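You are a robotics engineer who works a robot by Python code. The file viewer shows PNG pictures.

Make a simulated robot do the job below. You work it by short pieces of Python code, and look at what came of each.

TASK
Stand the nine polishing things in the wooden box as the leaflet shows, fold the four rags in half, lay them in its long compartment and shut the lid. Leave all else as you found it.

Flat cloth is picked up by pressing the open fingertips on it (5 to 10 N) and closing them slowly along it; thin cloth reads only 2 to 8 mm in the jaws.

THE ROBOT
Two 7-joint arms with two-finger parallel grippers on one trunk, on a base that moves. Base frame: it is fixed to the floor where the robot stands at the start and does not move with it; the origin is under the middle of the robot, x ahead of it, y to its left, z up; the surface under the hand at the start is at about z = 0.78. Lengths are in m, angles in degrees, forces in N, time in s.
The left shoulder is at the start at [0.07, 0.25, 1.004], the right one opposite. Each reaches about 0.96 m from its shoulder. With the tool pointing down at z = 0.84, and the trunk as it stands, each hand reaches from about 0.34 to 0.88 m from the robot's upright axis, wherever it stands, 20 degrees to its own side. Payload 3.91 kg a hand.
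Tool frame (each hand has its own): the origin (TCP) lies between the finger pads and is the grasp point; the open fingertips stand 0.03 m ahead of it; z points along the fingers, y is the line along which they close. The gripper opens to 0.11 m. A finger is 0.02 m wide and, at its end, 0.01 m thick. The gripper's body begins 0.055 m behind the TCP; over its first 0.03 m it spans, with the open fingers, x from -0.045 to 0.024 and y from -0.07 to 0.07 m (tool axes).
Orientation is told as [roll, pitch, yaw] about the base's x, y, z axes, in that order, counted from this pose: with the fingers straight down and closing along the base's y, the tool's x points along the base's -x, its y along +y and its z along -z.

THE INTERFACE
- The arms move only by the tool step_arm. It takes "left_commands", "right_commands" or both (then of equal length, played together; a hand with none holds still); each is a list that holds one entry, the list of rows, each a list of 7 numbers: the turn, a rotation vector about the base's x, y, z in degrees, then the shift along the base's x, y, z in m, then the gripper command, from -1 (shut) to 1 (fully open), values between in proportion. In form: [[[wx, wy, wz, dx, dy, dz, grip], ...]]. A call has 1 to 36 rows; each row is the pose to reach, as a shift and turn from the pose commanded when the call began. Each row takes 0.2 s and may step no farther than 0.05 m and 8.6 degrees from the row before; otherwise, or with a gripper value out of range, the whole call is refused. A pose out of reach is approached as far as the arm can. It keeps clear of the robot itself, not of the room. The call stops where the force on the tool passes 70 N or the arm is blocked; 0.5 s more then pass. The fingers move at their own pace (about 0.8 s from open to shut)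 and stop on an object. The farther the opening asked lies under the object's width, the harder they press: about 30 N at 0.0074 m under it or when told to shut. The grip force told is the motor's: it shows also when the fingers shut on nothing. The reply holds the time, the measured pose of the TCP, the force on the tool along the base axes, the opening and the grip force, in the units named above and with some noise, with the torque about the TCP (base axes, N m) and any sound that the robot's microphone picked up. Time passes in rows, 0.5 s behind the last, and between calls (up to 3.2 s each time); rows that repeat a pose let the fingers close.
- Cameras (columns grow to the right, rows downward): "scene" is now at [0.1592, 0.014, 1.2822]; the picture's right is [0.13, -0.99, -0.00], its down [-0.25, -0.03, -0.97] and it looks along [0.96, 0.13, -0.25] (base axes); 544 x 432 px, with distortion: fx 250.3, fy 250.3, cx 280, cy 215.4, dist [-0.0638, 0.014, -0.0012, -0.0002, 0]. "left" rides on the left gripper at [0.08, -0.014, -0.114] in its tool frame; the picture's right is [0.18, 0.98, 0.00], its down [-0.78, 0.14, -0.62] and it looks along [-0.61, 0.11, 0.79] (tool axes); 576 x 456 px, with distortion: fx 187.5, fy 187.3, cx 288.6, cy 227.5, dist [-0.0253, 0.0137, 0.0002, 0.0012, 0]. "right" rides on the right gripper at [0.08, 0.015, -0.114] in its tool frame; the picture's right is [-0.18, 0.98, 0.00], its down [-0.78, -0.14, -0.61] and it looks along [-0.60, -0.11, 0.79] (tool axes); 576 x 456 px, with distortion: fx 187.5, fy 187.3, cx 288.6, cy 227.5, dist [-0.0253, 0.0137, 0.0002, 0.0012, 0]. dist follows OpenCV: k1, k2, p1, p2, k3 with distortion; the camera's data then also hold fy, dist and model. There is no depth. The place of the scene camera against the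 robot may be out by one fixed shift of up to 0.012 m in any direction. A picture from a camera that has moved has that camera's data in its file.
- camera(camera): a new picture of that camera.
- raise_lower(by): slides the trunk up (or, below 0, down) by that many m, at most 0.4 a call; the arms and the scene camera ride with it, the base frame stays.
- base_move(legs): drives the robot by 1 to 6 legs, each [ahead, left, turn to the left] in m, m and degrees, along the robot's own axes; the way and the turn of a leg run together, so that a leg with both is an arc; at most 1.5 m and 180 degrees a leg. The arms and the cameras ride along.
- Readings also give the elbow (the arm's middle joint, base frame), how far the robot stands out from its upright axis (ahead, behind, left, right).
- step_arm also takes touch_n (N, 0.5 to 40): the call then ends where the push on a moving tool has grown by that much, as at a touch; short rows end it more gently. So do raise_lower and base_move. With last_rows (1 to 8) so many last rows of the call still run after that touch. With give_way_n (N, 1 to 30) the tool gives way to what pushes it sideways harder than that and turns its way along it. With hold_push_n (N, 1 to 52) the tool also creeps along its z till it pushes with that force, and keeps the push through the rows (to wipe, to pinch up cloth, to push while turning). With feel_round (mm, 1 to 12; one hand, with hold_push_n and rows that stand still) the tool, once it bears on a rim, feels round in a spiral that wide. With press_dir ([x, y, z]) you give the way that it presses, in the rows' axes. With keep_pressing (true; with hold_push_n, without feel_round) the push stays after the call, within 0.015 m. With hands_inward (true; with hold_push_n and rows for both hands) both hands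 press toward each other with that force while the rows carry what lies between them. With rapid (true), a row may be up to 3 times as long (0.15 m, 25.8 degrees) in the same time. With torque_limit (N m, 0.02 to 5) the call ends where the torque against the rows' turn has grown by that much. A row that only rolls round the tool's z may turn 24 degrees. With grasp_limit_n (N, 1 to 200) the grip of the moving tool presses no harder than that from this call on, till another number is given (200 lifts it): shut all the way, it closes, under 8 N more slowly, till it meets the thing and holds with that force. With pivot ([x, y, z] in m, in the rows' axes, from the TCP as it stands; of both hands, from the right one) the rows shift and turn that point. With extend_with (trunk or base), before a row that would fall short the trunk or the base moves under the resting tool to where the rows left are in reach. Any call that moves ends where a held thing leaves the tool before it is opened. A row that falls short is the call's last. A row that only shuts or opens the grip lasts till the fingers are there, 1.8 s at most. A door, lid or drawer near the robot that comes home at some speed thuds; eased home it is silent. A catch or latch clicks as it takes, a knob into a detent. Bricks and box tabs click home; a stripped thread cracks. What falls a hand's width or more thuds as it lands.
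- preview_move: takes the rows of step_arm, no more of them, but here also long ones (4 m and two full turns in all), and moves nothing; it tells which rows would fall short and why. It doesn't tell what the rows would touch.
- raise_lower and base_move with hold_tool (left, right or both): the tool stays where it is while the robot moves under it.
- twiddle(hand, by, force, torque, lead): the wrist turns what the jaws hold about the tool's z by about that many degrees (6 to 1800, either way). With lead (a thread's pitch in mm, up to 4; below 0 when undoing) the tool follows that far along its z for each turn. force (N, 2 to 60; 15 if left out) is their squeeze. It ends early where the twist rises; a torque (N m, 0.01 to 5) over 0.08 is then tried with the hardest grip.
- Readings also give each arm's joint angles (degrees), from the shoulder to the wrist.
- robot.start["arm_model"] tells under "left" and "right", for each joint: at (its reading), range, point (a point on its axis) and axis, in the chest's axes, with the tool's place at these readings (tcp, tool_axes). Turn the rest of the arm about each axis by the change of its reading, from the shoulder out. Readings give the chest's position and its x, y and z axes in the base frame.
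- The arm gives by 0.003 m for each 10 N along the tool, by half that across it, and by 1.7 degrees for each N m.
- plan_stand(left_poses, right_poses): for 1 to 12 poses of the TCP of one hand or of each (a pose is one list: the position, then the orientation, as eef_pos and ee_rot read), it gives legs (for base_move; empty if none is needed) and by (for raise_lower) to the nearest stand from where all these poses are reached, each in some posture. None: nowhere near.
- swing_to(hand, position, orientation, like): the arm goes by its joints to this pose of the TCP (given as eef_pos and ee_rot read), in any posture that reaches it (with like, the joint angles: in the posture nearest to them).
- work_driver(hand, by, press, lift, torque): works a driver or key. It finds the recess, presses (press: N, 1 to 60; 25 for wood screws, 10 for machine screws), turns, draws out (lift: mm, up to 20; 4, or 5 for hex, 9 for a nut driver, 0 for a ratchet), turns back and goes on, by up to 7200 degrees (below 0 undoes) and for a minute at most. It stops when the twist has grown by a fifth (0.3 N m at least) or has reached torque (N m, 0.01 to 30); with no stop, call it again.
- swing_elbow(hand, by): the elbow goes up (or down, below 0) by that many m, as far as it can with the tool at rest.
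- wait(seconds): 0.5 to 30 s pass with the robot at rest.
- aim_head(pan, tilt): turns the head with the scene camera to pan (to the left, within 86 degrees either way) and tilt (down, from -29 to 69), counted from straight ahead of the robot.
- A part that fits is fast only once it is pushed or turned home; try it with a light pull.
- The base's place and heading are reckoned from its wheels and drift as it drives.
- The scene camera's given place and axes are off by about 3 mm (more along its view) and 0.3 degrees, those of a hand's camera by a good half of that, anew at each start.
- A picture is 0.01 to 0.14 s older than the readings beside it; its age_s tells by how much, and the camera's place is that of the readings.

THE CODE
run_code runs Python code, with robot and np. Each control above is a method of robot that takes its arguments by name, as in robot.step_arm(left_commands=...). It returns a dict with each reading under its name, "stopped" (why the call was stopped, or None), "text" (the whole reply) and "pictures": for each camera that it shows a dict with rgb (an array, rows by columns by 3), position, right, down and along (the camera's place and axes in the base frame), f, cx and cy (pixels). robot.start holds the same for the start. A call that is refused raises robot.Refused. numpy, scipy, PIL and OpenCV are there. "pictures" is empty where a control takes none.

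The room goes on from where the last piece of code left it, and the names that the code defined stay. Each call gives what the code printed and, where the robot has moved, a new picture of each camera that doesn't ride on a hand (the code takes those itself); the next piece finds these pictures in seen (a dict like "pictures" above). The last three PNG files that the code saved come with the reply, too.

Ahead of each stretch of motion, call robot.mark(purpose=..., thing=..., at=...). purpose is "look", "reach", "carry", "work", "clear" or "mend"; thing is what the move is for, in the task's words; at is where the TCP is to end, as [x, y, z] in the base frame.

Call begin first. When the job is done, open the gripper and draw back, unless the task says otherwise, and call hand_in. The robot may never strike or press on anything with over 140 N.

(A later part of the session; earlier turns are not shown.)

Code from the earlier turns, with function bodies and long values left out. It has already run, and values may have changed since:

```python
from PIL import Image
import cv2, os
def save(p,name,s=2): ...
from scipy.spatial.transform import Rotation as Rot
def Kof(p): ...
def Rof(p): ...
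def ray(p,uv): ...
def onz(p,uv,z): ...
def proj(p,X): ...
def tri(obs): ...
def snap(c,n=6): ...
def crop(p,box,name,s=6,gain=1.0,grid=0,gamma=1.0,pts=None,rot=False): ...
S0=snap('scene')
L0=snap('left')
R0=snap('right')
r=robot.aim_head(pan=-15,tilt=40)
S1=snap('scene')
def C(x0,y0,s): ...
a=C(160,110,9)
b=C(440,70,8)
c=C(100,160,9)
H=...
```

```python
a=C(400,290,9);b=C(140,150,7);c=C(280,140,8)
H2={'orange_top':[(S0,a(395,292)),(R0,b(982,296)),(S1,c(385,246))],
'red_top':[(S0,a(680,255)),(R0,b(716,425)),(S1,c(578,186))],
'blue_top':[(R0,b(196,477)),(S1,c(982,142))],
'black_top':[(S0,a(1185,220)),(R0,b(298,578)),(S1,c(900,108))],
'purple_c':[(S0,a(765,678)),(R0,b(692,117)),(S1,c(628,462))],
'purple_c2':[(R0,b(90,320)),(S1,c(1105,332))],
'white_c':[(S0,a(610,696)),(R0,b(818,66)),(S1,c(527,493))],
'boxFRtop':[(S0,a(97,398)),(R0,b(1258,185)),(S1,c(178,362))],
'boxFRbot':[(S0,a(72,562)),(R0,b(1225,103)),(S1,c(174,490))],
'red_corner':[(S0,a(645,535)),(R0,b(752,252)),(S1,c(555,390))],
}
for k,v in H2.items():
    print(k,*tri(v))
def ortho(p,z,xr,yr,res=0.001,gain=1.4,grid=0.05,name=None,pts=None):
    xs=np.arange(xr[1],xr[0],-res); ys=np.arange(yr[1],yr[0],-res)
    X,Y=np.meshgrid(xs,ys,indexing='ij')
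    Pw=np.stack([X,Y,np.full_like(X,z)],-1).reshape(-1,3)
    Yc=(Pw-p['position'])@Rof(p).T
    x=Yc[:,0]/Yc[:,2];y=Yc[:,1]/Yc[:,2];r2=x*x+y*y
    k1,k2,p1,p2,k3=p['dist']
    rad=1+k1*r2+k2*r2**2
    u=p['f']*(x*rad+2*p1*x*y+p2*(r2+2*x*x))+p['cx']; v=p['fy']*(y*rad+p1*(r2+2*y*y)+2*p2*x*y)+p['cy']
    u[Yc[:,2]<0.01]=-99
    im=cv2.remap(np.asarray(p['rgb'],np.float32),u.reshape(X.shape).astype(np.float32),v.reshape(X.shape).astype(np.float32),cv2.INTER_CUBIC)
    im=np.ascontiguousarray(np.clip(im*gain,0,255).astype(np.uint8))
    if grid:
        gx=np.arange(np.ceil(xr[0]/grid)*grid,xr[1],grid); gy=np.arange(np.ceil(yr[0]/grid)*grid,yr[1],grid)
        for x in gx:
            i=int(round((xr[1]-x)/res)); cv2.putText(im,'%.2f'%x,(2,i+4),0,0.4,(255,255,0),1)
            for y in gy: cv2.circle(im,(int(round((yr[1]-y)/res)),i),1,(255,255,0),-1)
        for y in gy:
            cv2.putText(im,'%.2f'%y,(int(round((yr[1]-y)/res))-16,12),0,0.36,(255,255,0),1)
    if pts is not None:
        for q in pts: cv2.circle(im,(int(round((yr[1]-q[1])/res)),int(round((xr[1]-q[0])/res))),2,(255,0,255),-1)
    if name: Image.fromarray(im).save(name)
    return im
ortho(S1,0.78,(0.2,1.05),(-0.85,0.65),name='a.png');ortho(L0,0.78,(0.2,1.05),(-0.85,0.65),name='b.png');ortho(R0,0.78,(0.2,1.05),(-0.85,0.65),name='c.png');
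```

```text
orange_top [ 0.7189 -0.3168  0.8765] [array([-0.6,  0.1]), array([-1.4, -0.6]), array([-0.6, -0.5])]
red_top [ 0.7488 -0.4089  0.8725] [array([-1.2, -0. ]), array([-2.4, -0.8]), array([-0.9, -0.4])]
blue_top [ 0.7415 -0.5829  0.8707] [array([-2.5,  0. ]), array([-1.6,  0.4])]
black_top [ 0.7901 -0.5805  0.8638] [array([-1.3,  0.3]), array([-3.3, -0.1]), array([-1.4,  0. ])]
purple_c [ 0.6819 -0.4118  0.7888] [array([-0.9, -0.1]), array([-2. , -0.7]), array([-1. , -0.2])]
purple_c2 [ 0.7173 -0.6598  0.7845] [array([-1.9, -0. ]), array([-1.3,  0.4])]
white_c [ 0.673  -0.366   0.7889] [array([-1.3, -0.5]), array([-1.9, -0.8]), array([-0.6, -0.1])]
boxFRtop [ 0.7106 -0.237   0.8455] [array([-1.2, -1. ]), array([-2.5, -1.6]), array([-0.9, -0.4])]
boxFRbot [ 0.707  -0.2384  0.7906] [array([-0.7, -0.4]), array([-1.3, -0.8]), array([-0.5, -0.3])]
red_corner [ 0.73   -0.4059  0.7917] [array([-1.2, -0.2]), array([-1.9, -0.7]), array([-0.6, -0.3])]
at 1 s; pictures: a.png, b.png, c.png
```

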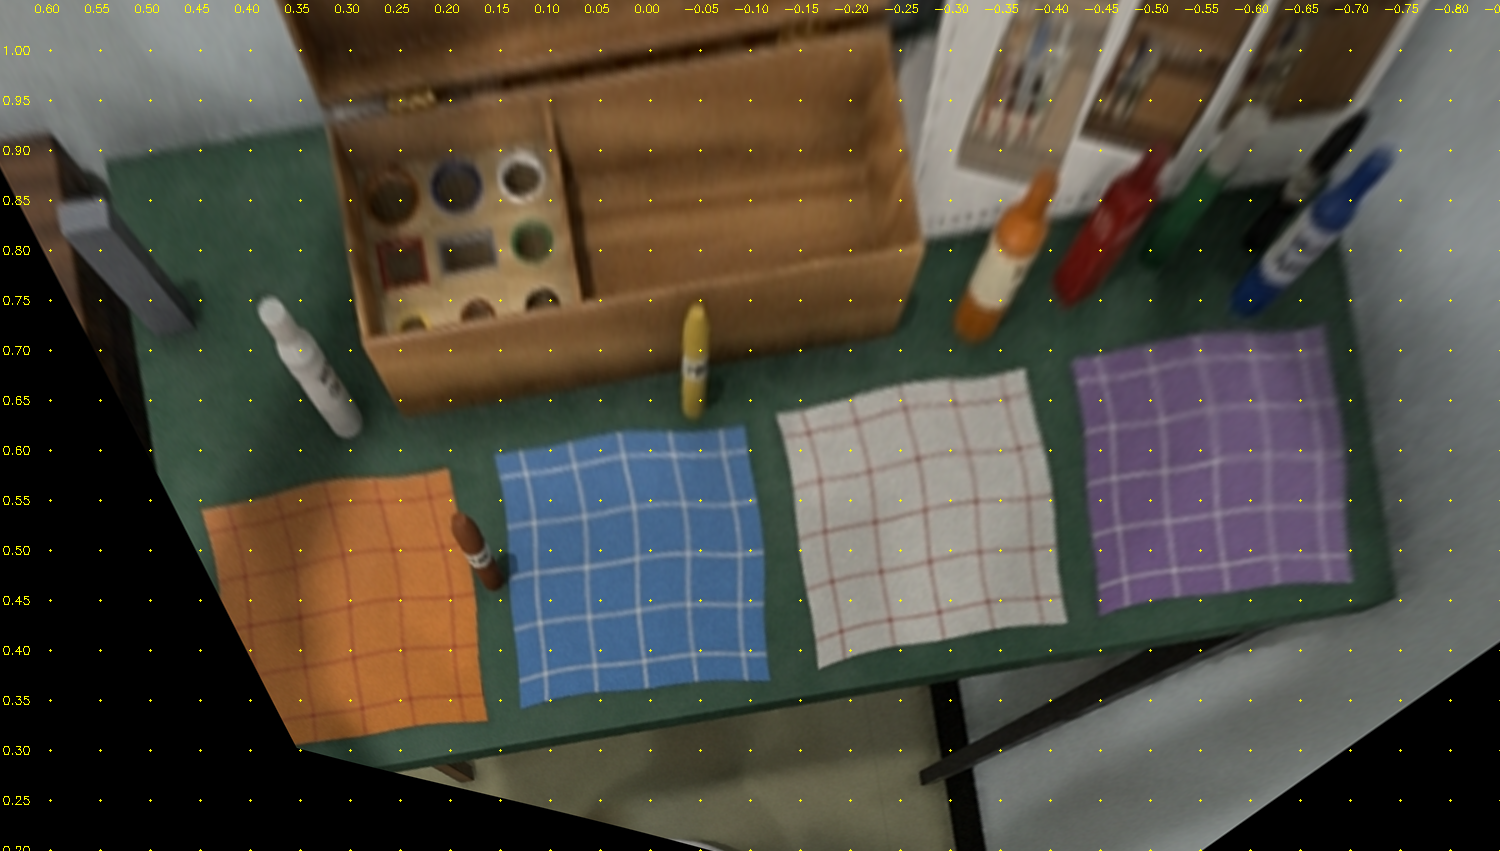

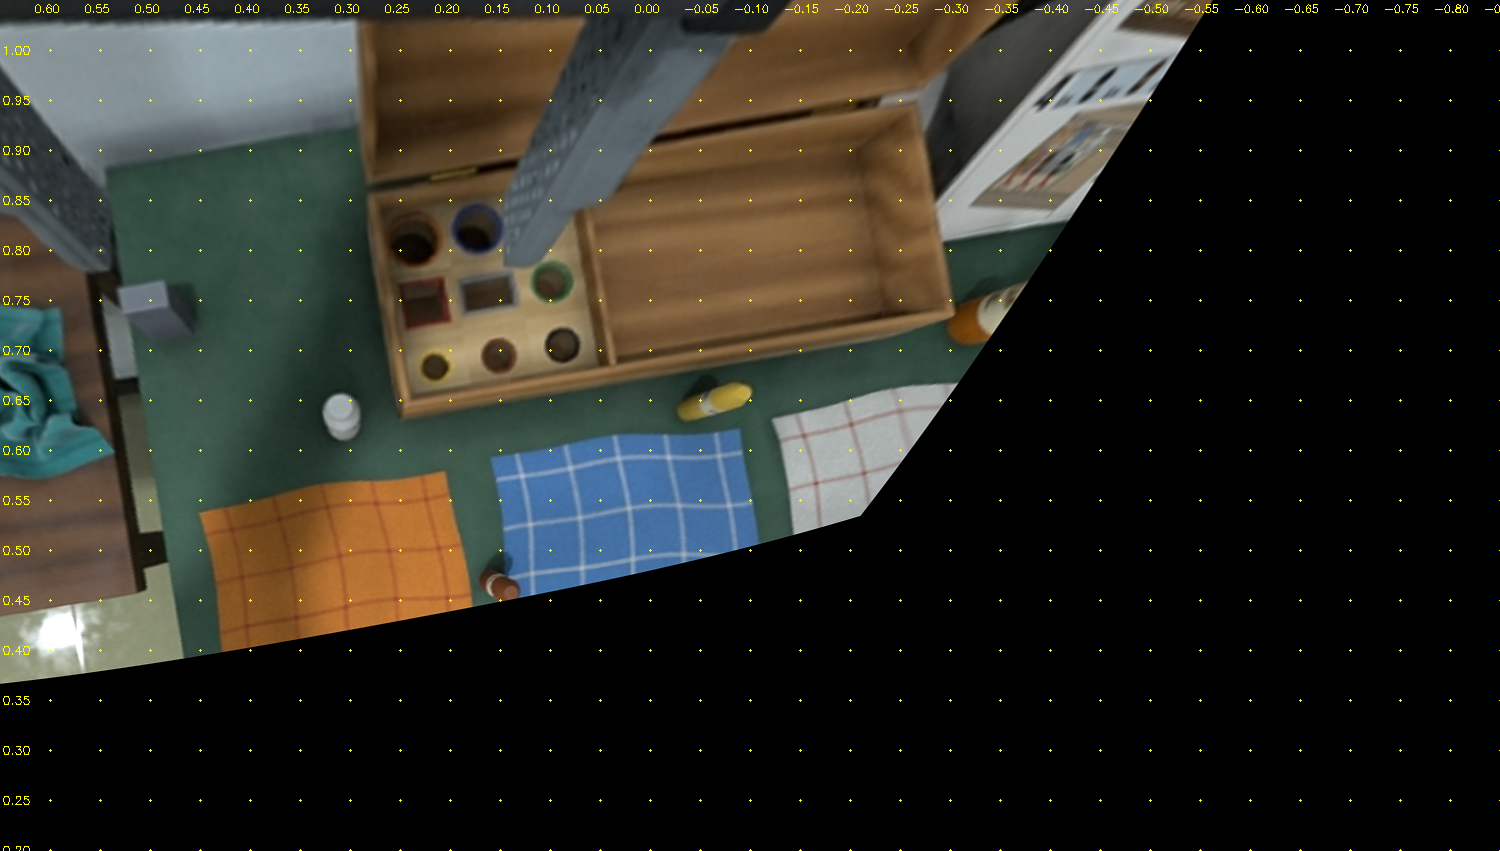

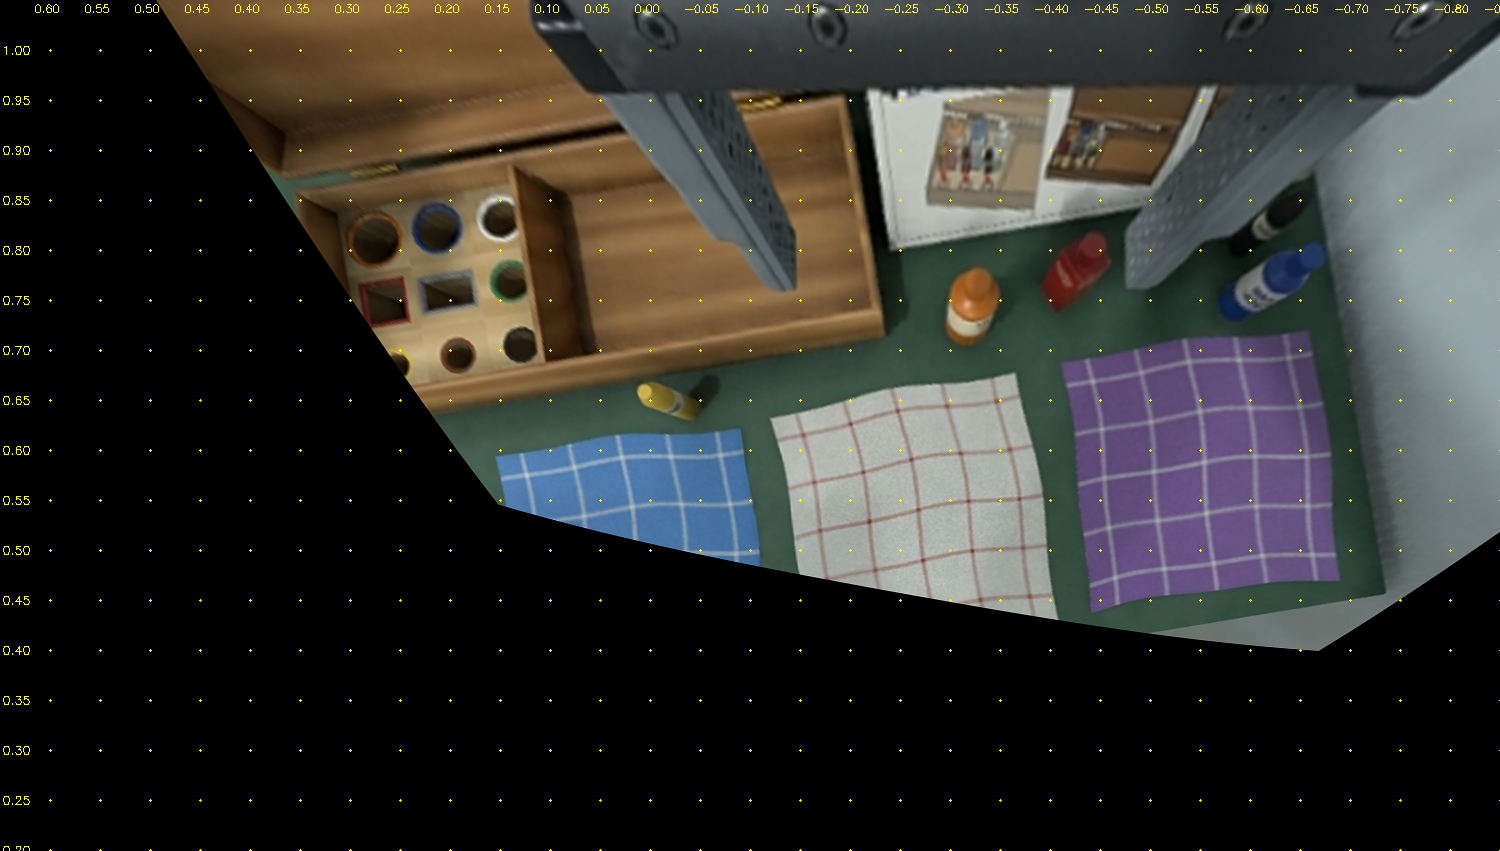

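```python
crop(L0,(200,0,370,210),'a.png',s=6,gain=1.5,grid=10)
crop(S1,(0,200,170,320),'b.png',s=8,gain=1.8,grid=10)
crop(S0,(130,210,420,432),'c.png',s=5,gain=1.8,grid=10)
print(onz(S1,(292,428),0.3),onz(S1,(292,428),0.0))
```

```text
[ 0.2664 -0.0942  0.3   ] [ 0.305  -0.1166  0.    ]
at 1 s; pictures: a.png, b.png, c.png
```

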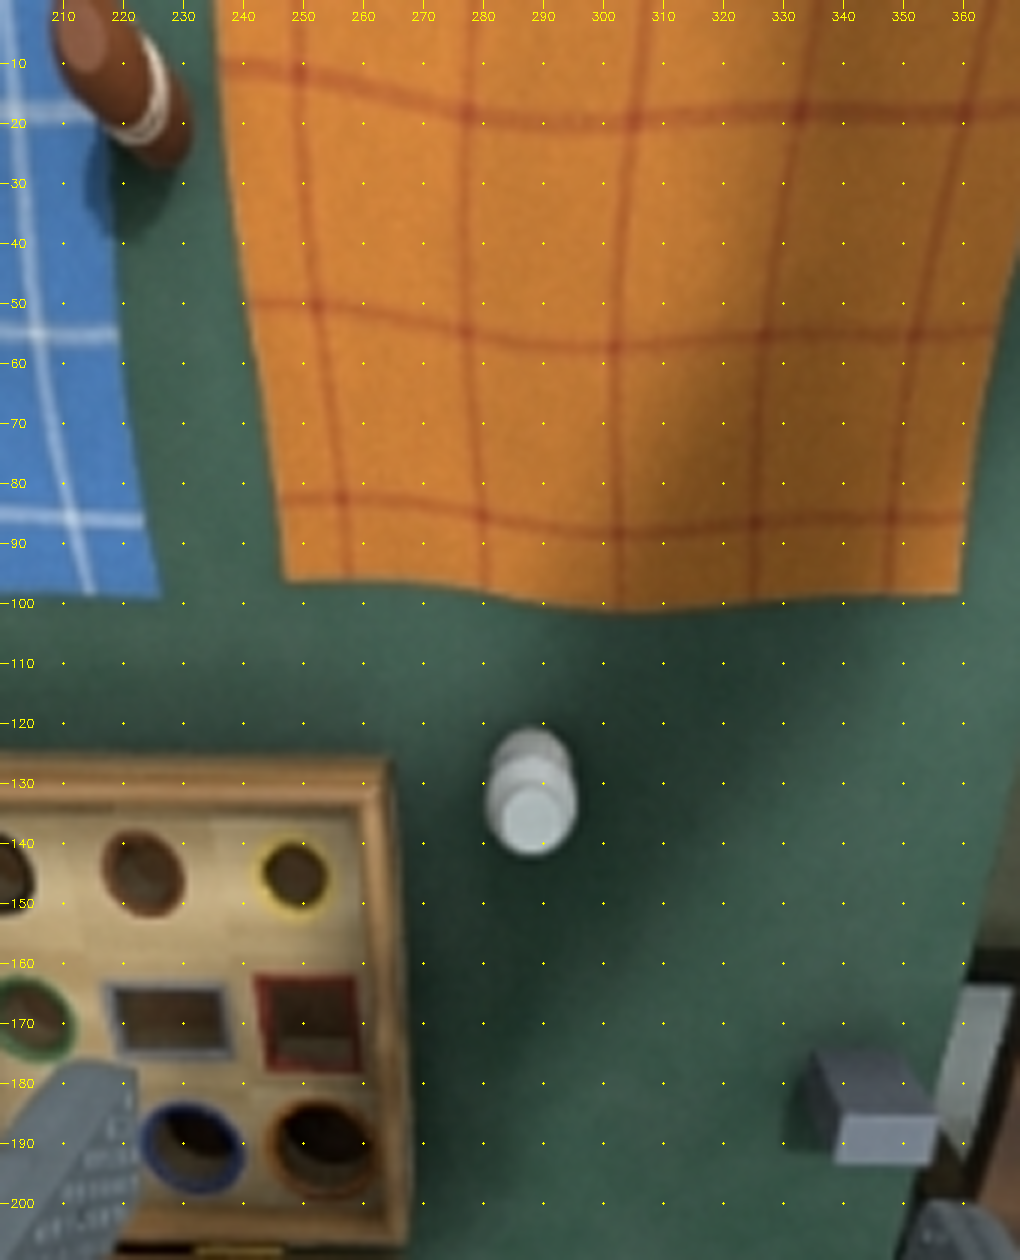

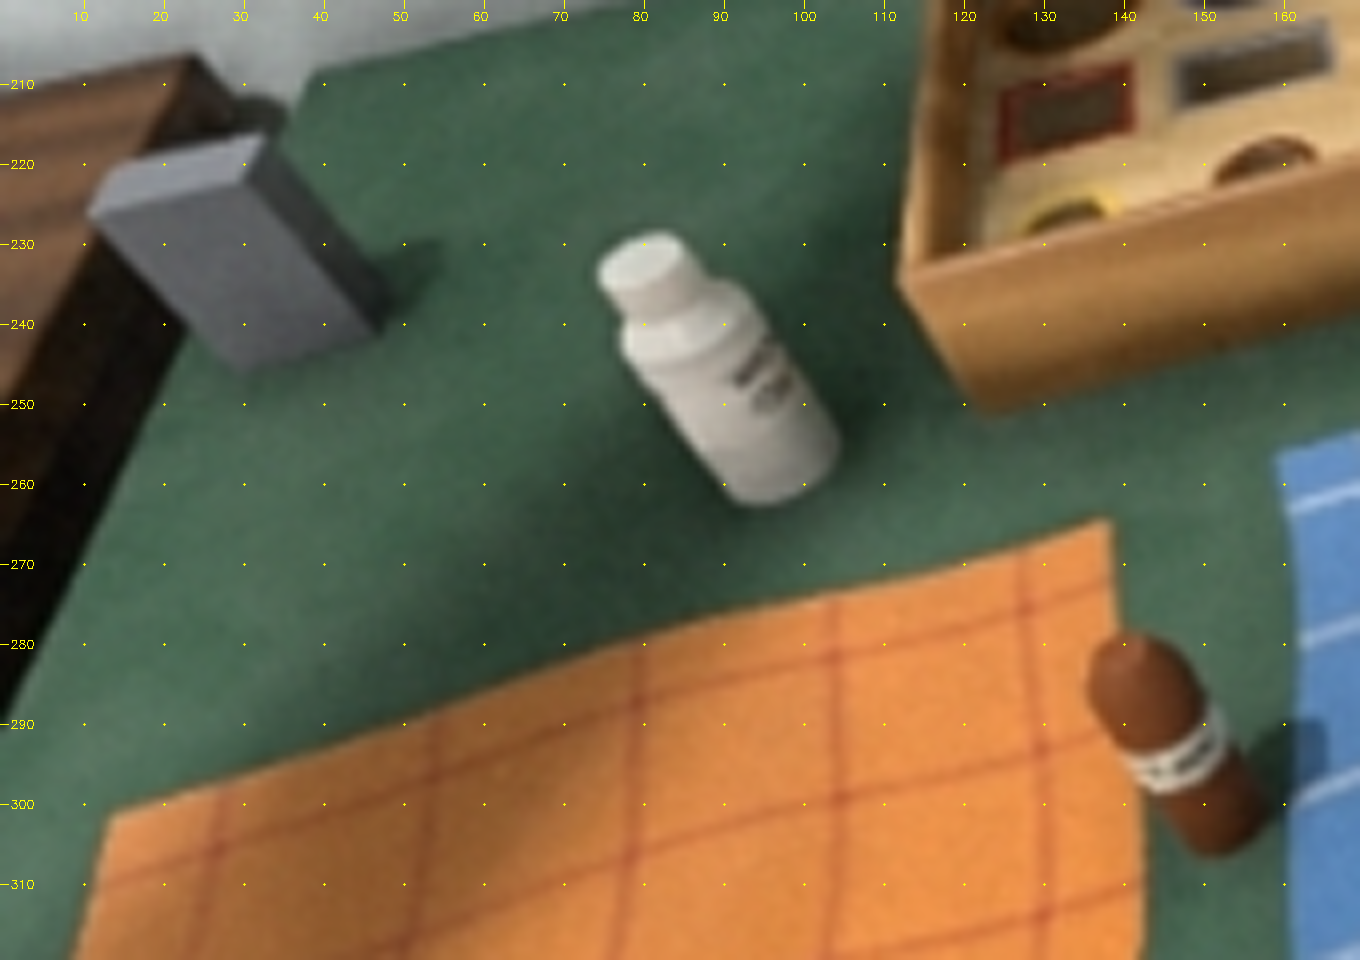

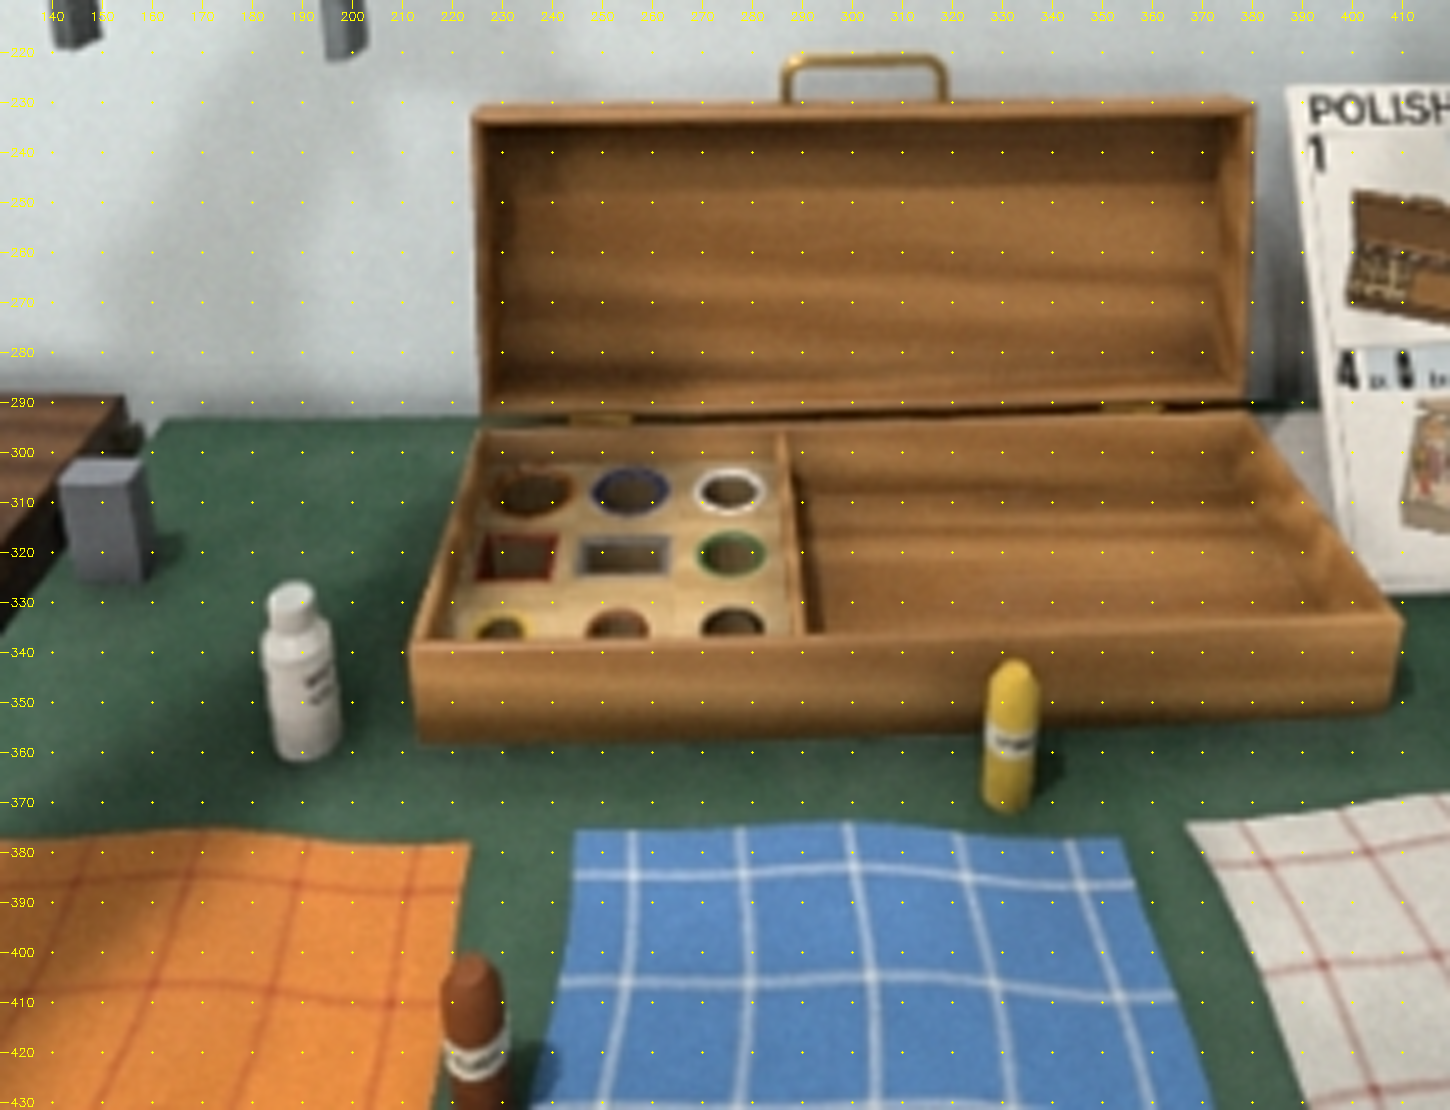

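```python
a=C(200,0,6);b=C(0,200,8);c=C(130,210,5)
f2=C(0,0,2);f25=C(0,0,2.5)
H3={'white_top':[(L0,a(531,821)),(S1,b(641,262)),(S0,c(291,595))],
'brown_top':[(L0,a(82,42)),(S1,b(1128,648)),(S0,c(470,962))],
'yellow_top':[(L0,f2(234,214)),(R0,f2(860,232)),(S0,c(1015,667))],
'grey_FL':[(L0,a(940,1115)),(S1,b(86,212)),(S0,c(58,485))],
'grey_FR':[(L0,a(843,1114)),(S1,b(243,180)),(S0,c(134,486))],
'grey_BR':[(L0,a(833,1163)),(S1,b(266,133)),(S0,c(146,459))],
'grey_BL':[(L0,a(930,1165)),(S1,b(118,163)),(S0,c(73,459))],
'grey_botFR':[(L0,a(815,1050)),(S1,b(378,335)),(S0,c(145,585))],
'lid_TR':[(L0,f2(44,540)),(S1,f25(674,235)),(S0,c(1256,105))],
'handleR':[(R0,f2(950,640)),(S1,f25(503,226)),(S0,c(940,61))],
'handleL':[(R0,f2(1100,626)),(S1,f25(416,236)),(S0,c(790,63))],
'hingeL':[(L0,C(160,110,9)(718,886)),(R0,C(440,70,8)(652,995)),(S1,C(100,160,9)(400,216)),(S0,c(600,419))],
}
for k,v in H3.items():
    print(k,*tri(v))
th=np.radians(8.7); U=np.array([np.cos(th),np.sin(th),0]); V=np.array([-np.sin(th),np.cos(th),0])
def uv(p): p=np.array(p); return np.array([p@U,p@V,p[2]])
for k,v in {**H,**H2,**H3}.items(): print(k,uv(tri(v)[0]))
rp=[[0.79,0.237,0.95,0,0,8.7],[0.79,0.237,0.87,0,0,8.7],[0.79,-0.585,0.86,0,0,8.7],[0.74,-0.585,0.86,0,0,8.7],[0.80,0.178,0.95,0,0,8.7]]
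lp=[[0.735,0.48,0.85,0,0,8.7],[0.81,0.118,0.95,0,0,8.7],[0.47,0.157,0.85,0,0,8.7]]
print(robot.plan_stand(left_poses=lp,right_poses=rp))
```

```text
white_top [0.6285 0.3049 0.8659] [array([-1.4,  0.8]), array([-0.8, -0.3]), array([-0.9,  1. ])]
brown_top [0.4727 0.1587 0.8513] [array([-1.7,  1.5]), array([-1.3,  0. ]), array([-0.6,  1.5])]
yellow_top [ 0.6401 -0.0406  0.8511] [array([-2.9,  0.8]), array([1.3, 1.4]), array([-0.9,  2.8])]
grey_FL [0.7086 0.4907 0.8546] [array([-1.1,  0.4]), array([-0.6,  0.2]), array([-0.6,  0.1])]
grey_FR [0.7173 0.4515 0.852 ] [array([-1.5,  0.5]), array([ 0.1, -0.1]), array([-1.5,  0.3])]
grey_BR [0.7382 0.4546 0.8547] [array([-1.2,  0.5]), array([-0.8, -0.3]), array([-0.8,  0.7])]
grey_BL [0.7308 0.4947 0.8559] [array([-1.3,  0.5]), array([-1.9,  0.2]), array([-0. ,  0.4])]
grey_botFR [0.7169 0.4528 0.7842] [array([-1.4,  0.6]), array([-0.8,  0.2]), array([-0.8,  0.4])]
lid_TR [ 0.9535 -0.2047  1.031 ] [array([-3.5,  2. ]), array([-0.2,  0.3]), array([-0.4,  1.2])]
handleR [ 0.9327 -0.0034  1.0592] [array([2.8, 3.4]), array([0. , 0.7]), array([0.4, 1.2])]
handleL [0.9131 0.0898 1.0609] [array([3.4, 3. ]), array([-0.4,  0.7]), array([0.6, 0.9])]
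hingeL [0.8383 0.2049 0.8412] [array([-1.4,  0.6]), array([1.4, 1.5]), array([-0.4,  0.6]), array([-0.5,  1.4])]
black [ 0.7014 -0.0051  0.8121]
brown [0.7007 0.0548 0.8105]
green [ 0.7606 -0.006   0.8156]
grey [0.76   0.0539 0.8142]
red [0.7601 0.1143 0.8139]
blue [0.8201 0.0549 0.8144]
orange [0.8185 0.1146 0.815 ]
white [ 0.8154 -0.0084  0.8196]
cornerFL [0.6663 0.152  0.8352]
cornerFLbot [0.6634 0.1505 0.7792]
orange_top [ 0.6627 -0.4219  0.8765]
red_top [ 0.6783 -0.5174  0.8725]
blue_top [ 0.6448 -0.6883  0.8707]
black_top [ 0.6932 -0.6933  0.8638]
purple_c [ 0.6117 -0.5102  0.7888]
purple_c2 [ 0.6093 -0.7607  0.7845]
white_c [ 0.6099 -0.4636  0.7889]
boxFRtop [ 0.6666 -0.3417  0.8455]
boxFRbot [ 0.6628 -0.3426  0.7906]
red_corner [ 0.6602 -0.5116  0.7917]
white_top [0.6674 0.2063 0.8659]
brown_top [0.4912 0.0854 0.8513]
yellow_top [ 0.6266 -0.137   0.8511]
grey_FL [0.7747 0.3779 0.8546]
grey_FR [0.7774 0.3378 0.852 ]
grey_BR [0.7985 0.3377 0.8547]
grey_BL [0.7973 0.3785 0.8559]
grey_botFR [0.7771 0.3391 0.7842]
lid_TR [ 0.9115 -0.3465  1.031 ]
handleR [ 0.9214 -0.1445  1.0592]
handleL [ 0.9162 -0.0494  1.0609]
hingeL [0.8596 0.0757 0.8412]
{'stopped': None, 'text': 'legs: [[0.225, 0.075, 0.0], [0.0, 0.0, 15.0]]\nby: 0.2', 'legs': [[0.225, 0.075, 0.0], [0.0, 0.0, 15.0]], 'by': 0.2, 'pictures': {}}
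at 1 s; pictures: scene
```

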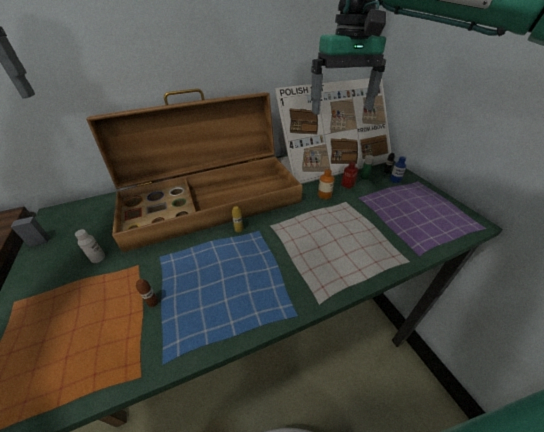

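```python
from scipy.optimize import least_squares
AM=robot.start['arm_model']
RT0=np.diag([-1.,1,-1])
def rpy2R(e): return Rot.from_euler('xyz',e,degrees=True).as_matrix()@RT0
def R2rpy(R): return Rot.from_matrix(R@RT0).as_euler('xyz',degrees=True)
def fk(h,q):
    m=AM[h]; R=np.eye(3); t=np.zeros(3); pts=[]
    for i in range(7):
        p=np.array(m['point'][i]); ax=np.array(m['axis'][i]); ax=ax/np.linalg.norm(ax)
        pts.append(R@p+t)
        Ri=Rot.from_rotvec(ax*np.radians(q[i]-m['at'][i])).as_matrix()
        t=R@(p-Ri@p)+t; R=R@Ri
    return R@np.array(m['tcp'])+t, R@np.array(m['tool_axes']).T, np.array(pts)
def ik(h,p,R,q0=None,w=0.002):
    m=AM[h]; q0=np.array(m['at'] if q0 is None else q0,float); rg=np.array(m['range'])
    def f(q):
        t,Rq,_=fk(h,q)
        return np.r_[(t-p)*100,Rot.from_matrix(Rq@R.T).as_rotvec()*20,(q-q0)*w]
    s=least_squares(f,np.clip(q0,rg[:,0]+2.01,rg[:,1]-2.01),bounds=(rg[:,0]+2,rg[:,1]-2))
    t,Rq,pts=fk(h,s.x)
    return s.x,np.linalg.norm(t-p),pts
for h in AM:
    pts=np.array(AM[h]['point']); print(np.linalg.norm(pts[3]-pts[1]),np.linalg.norm(pts[5]-pts[3]),np.linalg.norm(np.array(AM[h]['tcp'])-pts[5]))
# table-frame tests: robot squared at (u0,v0), chest z
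def test(h,P,e,u0,v0,cz):
    q,err,pts=ik(h,np.array(P)-[u0,v0,cz],rpy2R(e))
    print(h,P,e,'err %.3f'%err,np.round(q),'elbow',np.round(pts[3]+[u0,v0,cz],2))
for (u0,v0,cz) in [(0.10,0,1.05),(0.14,0,1.1),(0.14,0.03,1.05)]:
    print(u0,v0,cz)
    for pit in (0,-15):
        test('right',[0.82,0.115,0.87],[0,pit,0],u0,v0,cz)
        test('right',[0.82,0.115,0.95],[0,pit,0],u0,v0,cz)
        test('right',[0.693,-0.693,0.86],[0,pit,0],u0,v0,cz)
    test('left',[0.82,-0.005,0.95],[0,0,0],u0,v0,cz)
    test('left',[0.49,0.085,0.85],[0,0,0],u0,v0,cz)
```

```text
0.4004988014963341 0.37061706652554466 0.1900027368223942
0.40056402734144764 0.3705385270116995 0.19000889452865097
0.1 0 1.05
right [0.82, 0.115, 0.87] [0, 0, 0] err 0.000 [ 100.  -15. -119.   33.  -58.   81. -136.] elbow [ 0.54 -0.13  1.11]
right [0.82, 0.115, 0.95] [0, 0, 0] err 0.000 [ 105.  -16. -117.   30.  -56.   88. -138.] elbow [ 0.53 -0.12  1.14]
right [0.693, -0.693, 0.86] [0, 0, 0] err 0.022 [ 105.   71. -111.   71.  -90.   82. -170.] elbow [ 0.31 -0.62  1.08]
right [0.82, 0.115, 0.87] [0, -15, 0] err 0.000 [ 105.  -10. -122.   53.  -69.   65. -122.] elbow [ 0.55 -0.16  1.15]
right [0.82, 0.115, 0.95] [0, -15, 0] err 0.000 [ 111.  -10. -119.   51.  -65.   71. -125.] elbow [ 0.53 -0.16  1.19]
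right [0.693, -0.693, 0.86] [0, -15, 0] err 0.015 [ 116.   77. -125.   79.  -90.   65. -170.] elbow [ 0.27 -0.64  1.09]
left [0.82, -0.005, 0.95] [0, 0, 0] err 0.000 [ 113.   -1. -125.   53.  130.  -79.   42.] elbow [0.54 0.23 1.2 ]
left [0.49, 0.085, 0.85] [0, 0, 0] err 0.000 [ 122.   24. -125.  130.  102.  -57.   93.] elbow [0.49 0.4  1.24]
0.14 0 1.1
right [0.82, 0.115, 0.87] [0, 0, 0] err 0.000 [ 100.  -10. -120.   50.  -61.   73. -127.] elbow [ 0.59 -0.16  1.16]
right [0.82, 0.115, 0.95] [0, 0, 0] err 0.000 [ 106.  -10. -118.   50.  -57.   79. -128.] elbow [ 0.58 -0.16  1.2 ]
right [0.693, -0.693, 0.86] [0, 0, 0] err 0.018 [ 106.   76. -119.   77.  -90.   76. -170.] elbow [ 0.32 -0.63  1.12]
right [0.82, 0.115, 0.87] [0, -15, 0] err 0.000 [ 104.   -8. -123.   64.  -75.   61. -112.] elbow [ 0.59 -0.18  1.19]
right [0.82, 0.115, 0.95] [0, -15, 0] err 0.000 [ 111.   -7. -120.   64.  -70.   66. -115.] elbow [ 0.58 -0.19  1.23]
right [0.693, -0.693, 0.86] [0, -15, 0] err 0.012 [ 127.   80. -143.   84.  -90.   58. -170.] elbow [ 0.28 -0.64  1.14]
left [0.82, -0.005, 0.95] [0, 0, 0] err 0.000 [ 113.    3. -126.   67.  128.  -71.   49.] elbow [0.58 0.25 1.25]
left [0.49, 0.085, 0.85] [0, 0, 0] err 0.000 [ 109.   25. -121.  135.   87.  -62.  105.] elbow [0.56 0.41 1.21]
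0.14 0.03 1.05
right [0.82, 0.115, 0.87] [0, 0, 0] err 0.000 [ 105.   -6. -119.   56.  -59.   75. -127.] elbow [ 0.59 -0.16  1.15]
right [0.82, 0.115, 0.95] [0, 0, 0] err 0.000 [ 111.   -6. -117.   54.  -56.   81. -128.] elbow [ 0.58 -0.16  1.19]
right [0.693, -0.693, 0.86] [0, 0, 0] err 0.024 [ 115.   76. -124.   75.  -90.   80. -170.] elbow [ 0.31 -0.6   1.09]
right [0.82, 0.115, 0.87] [0, -15, 0] err 0.000 [ 109.   -3. -121.   69.  -73.   63. -113.] elbow [ 0.59 -0.18  1.17]
right [0.82, 0.115, 0.95] [0, -15, 0] err 0.000 [ 115.   -2. -119.   68.  -68.   68. -117.] elbow [ 0.57 -0.19  1.21]
right [0.693, -0.693, 0.86] [0, -15, 0] err 0.018 [ 135.   81. -145.   82.  -91.   64. -170.] elbow [ 0.27 -0.61  1.09]
left [0.82, -0.005, 0.95] [0, 0, 0] err 0.000 [ 116.   -1. -125.   61.  131.  -76.   49.] elbow [0.57 0.26 1.22]
left [0.49, 0.085, 0.85] [0, 0, 0] err 0.000 [ 122.   18. -121.  133.  101.  -56.  103.] elbow [0.54 0.39 1.24]
at 1 s; pictures: none, as the robot has not moved
```

```python
ST={}
def upd(r):
    for k,v in r.items():
        if k not in('pictures',): ST[k]=v
    return r
def brief(r,hs=('left','right')):
    s='t=%s stopped=%s'%(r.get('t'),r.get('stopped'))
    for h in hs:
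        s+='\n %s pos %s rot %s F %s T %s w %s g %s\n    q %s elbow %s'%(h,r[h+'_eef_pos'],r[h+'_ee_rot'],r[h+'_force'],r[h+'_torque'],r[h+'_width'],r[h+'_grasp_force'],r[h+'_joint angles'],r[h+'_elbow'])
    known=('t:','left_','right_','trunk travel','robot x','stands out','chest','head pan')
    ex=[l for l in r['text'].split('\n') if not l.startswith(known)]
    print(s,'\n chest',r['chest position'],*ex)
robot.mark(purpose='reach',thing='polishing things and the wooden box',at=[0.79,-0.17,1.10])
r=upd(robot.base_move(legs=[[0.12,0.01,8.6]]))
print(r['text'])
S2=snap('scene');L2=snap('left');R2=snap('right')
crop(S2,(0,0,544,432),'a.png',s=2.5,gain=1.5)
crop(L2,(0,0,576,300),'b.png',s=2.5,gain=1.3)
crop(R2,(0,0,576,300),'c.png',s=2.5,gain=1.3)
```

```text
t: 3.0
left_eef_pos: [0.6866, 0.4163, 1.1702]
left_ee_rot: [-0.3, 0.5, 8.8]
left_force: [0.0, -0.3, -0.2]
left_torque: [0.03, 0.0, -0.01]
left_width: 0.1101
left_grasp_force: 0.1
left_joint angles: [142.3, 32.9, -126.8, 68.7, 130.4, -102.8, 26.5]
left_elbow: [0.336, 0.5101, 1.2689]
right_eef_pos: [0.7851, -0.1646, 1.0975]
right_ee_rot: [-0.2, 0.1, 8.8]
right_force: [-0.1, -0.1, -0.1]
right_torque: [0.0, -0.02, 0.0]
right_width: 0.1101
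right_grasp_force: 0.0
right_joint angles: [133.9, 35.8, -118.9, 76.6, -56.9, 97.8, -146.2]
right_elbow: [0.499, -0.4, 1.2291]
trunk travel left (down, up): [-0.439, 0.501]
robot x, y, heading: [0.1129, 0.0208, 8.5]
stands out: [0.69, 0.29, 0.54, 0.56]
chest position: [0.1205, 0.0191, 1.004]
chest axes: [[0.9891, 0.1474, -0.0048], [-0.1474, 0.9891, -0.0002], [0.0048, 0.0009, 1.0]]
head pan, tilt: [-14.9, 40.0]
at 3 s; pictures: scene, a.png, b.png, c.png
```

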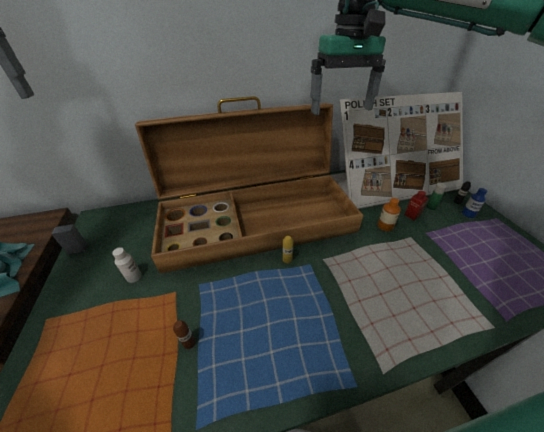

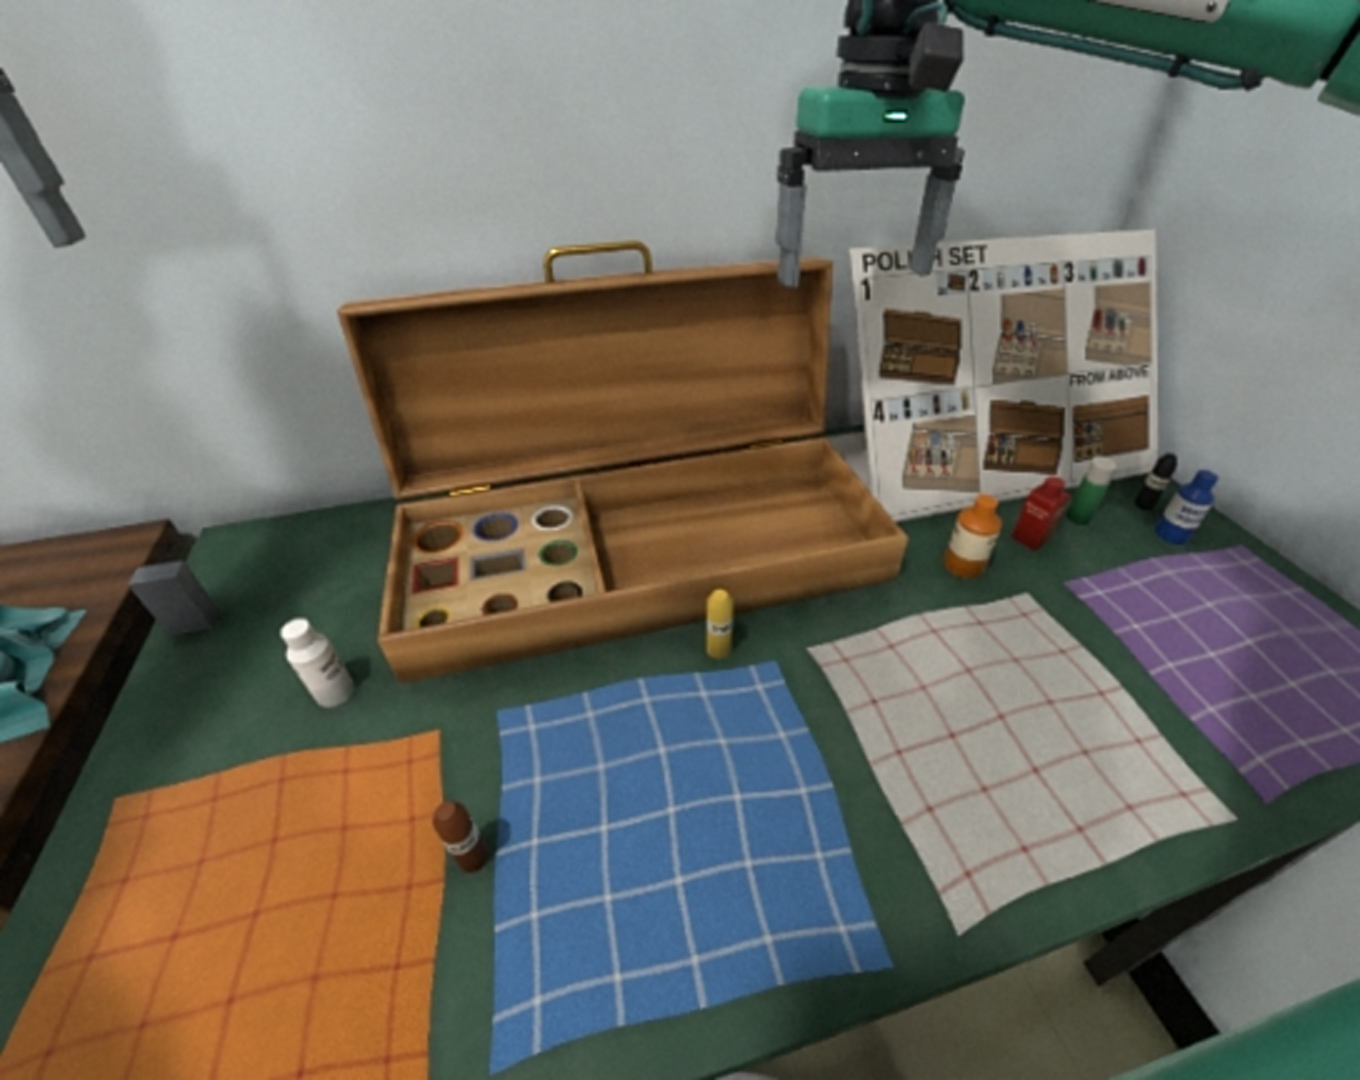

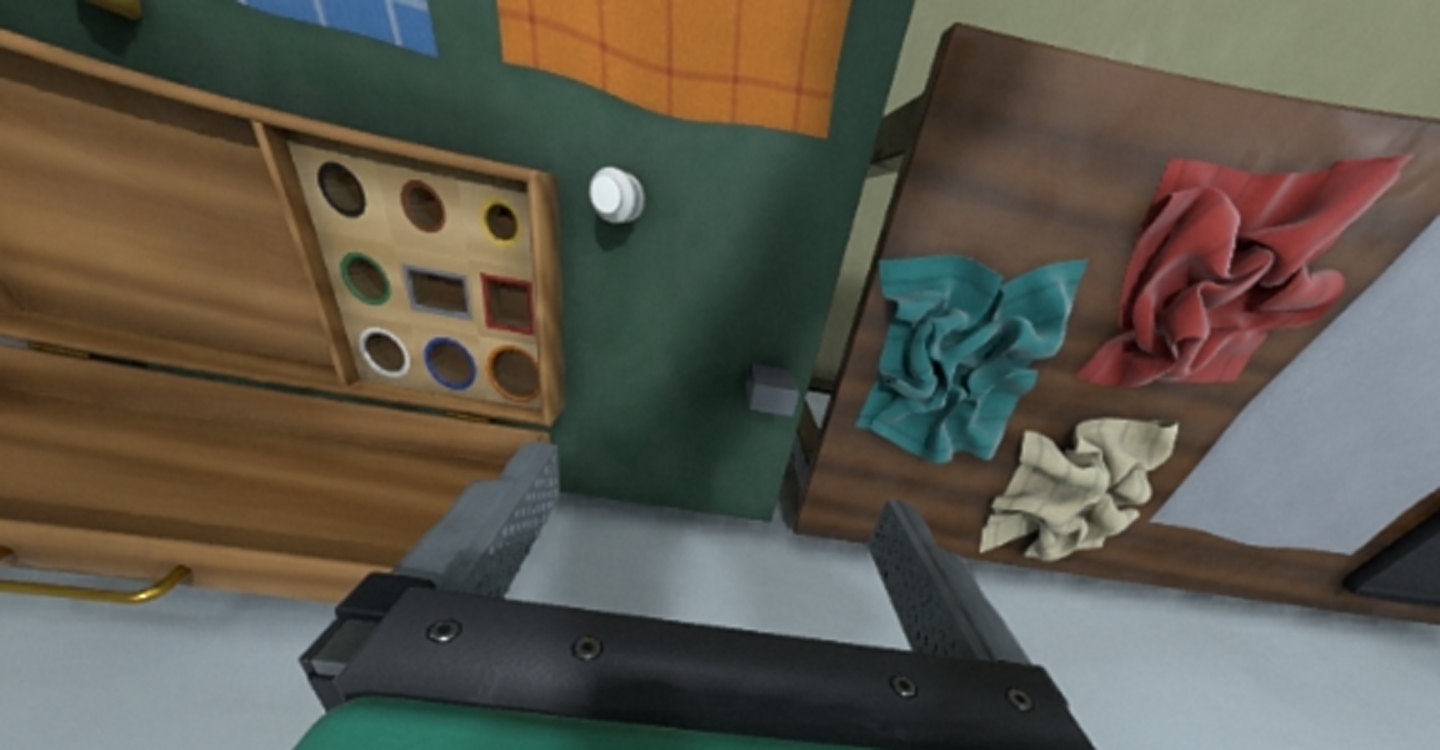

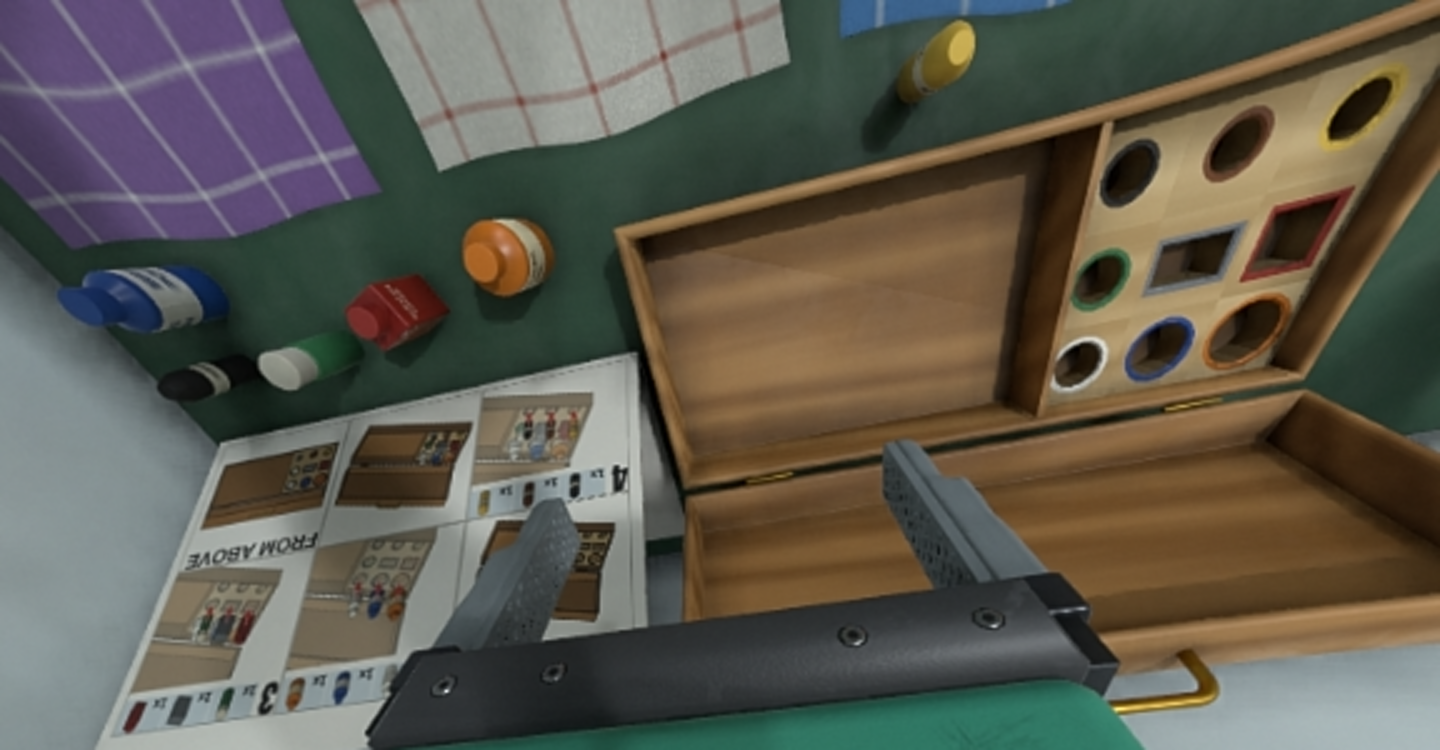

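```python
def W(u,v,z): return u*U+v*V+np.array([0,0,z])
def projN(p,Pw):
    Yc=(Pw-p['position'])@Rof(p).T
    x=Yc[...,0]/Yc[...,2];y=Yc[...,1]/Yc[...,2];r2=x*x+y*y
    k1,k2,p1,p2,k3=p['dist']
    rad=1+k1*r2+k2*r2**2
    u=p['f']*(x*rad+2*p1*x*y+p2*(r2+2*x*x))+p['cx']; v=p['fy']*(y*rad+p1*(r2+2*y*y)+2*p2*x*y)+p['cy']
    u=np.where(Yc[...,2]<0.01,-99,u)
    return u,v
def orthoT(p,z,ur,vr,res=0.001,gain=1.4,grid=0.05,name=None,pts=None,circ=None):
    us=np.arange(ur[1],ur[0],-res); vs=np.arange(vr[1],vr[0],-res)
    X,Y=np.meshgrid(us,vs,indexing='ij')
    Pw=X[...,None]*U+Y[...,None]*V+np.array([0,0,z])
    u,v=projN(p,Pw)
    im=cv2.remap(np.asarray(p['rgb'],np.float32),u.astype(np.float32),v.astype(np.float32),cv2.INTER_CUBIC)
    im=np.ascontiguousarray(np.clip(im*gain,0,255).astype(np.uint8))
    px=lambda q:(int(round((vr[1]-q[1])/res)),int(round((ur[1]-q[0])/res)))
    if grid:
        gx=np.arange(np.ceil(ur[0]/grid)*grid,ur[1],grid); gy=np.arange(np.ceil(vr[0]/grid)*grid,vr[1],grid)
        for x in gx:
            i=int(round((ur[1]-x)/res)); cv2.putText(im,'%.2f'%x,(2,i+4),0,0.4,(255,255,0),1)
            for y in gy: cv2.circle(im,px((x,y)),1,(255,255,0),-1)
        for y in gy:
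            cv2.putText(im,'%.2f'%y,(int(round((vr[1]-y)/res))-16,12),0,0.36,(255,255,0),1)
    if pts is not None:
        for q in pts: cv2.circle(im,px(q),2,(255,0,255),-1)
    if circ is not None:
        for q in circ: cv2.circle(im,px(q),int(round(q[2]/res)),(0,255,255),1)
    if name: Image.fromarray(im).save(name)
    return im
ims=[orthoT(p,0.812,(0.65,0.87),(-0.06,0.16),res=0.0003,grid=0.02,gain=1.6) for p in (L2,R2)]
Image.fromarray(np.hstack(ims)).save('a.png')
crop(S2,(335,85,480,215),'b.png',s=8,gain=1.5)
crop(R2,(30,135,270,300),'c.png',s=6,gain=1.4,rot=True);
```

```text
at 3 s; pictures: a.png, b.png, c.png
```

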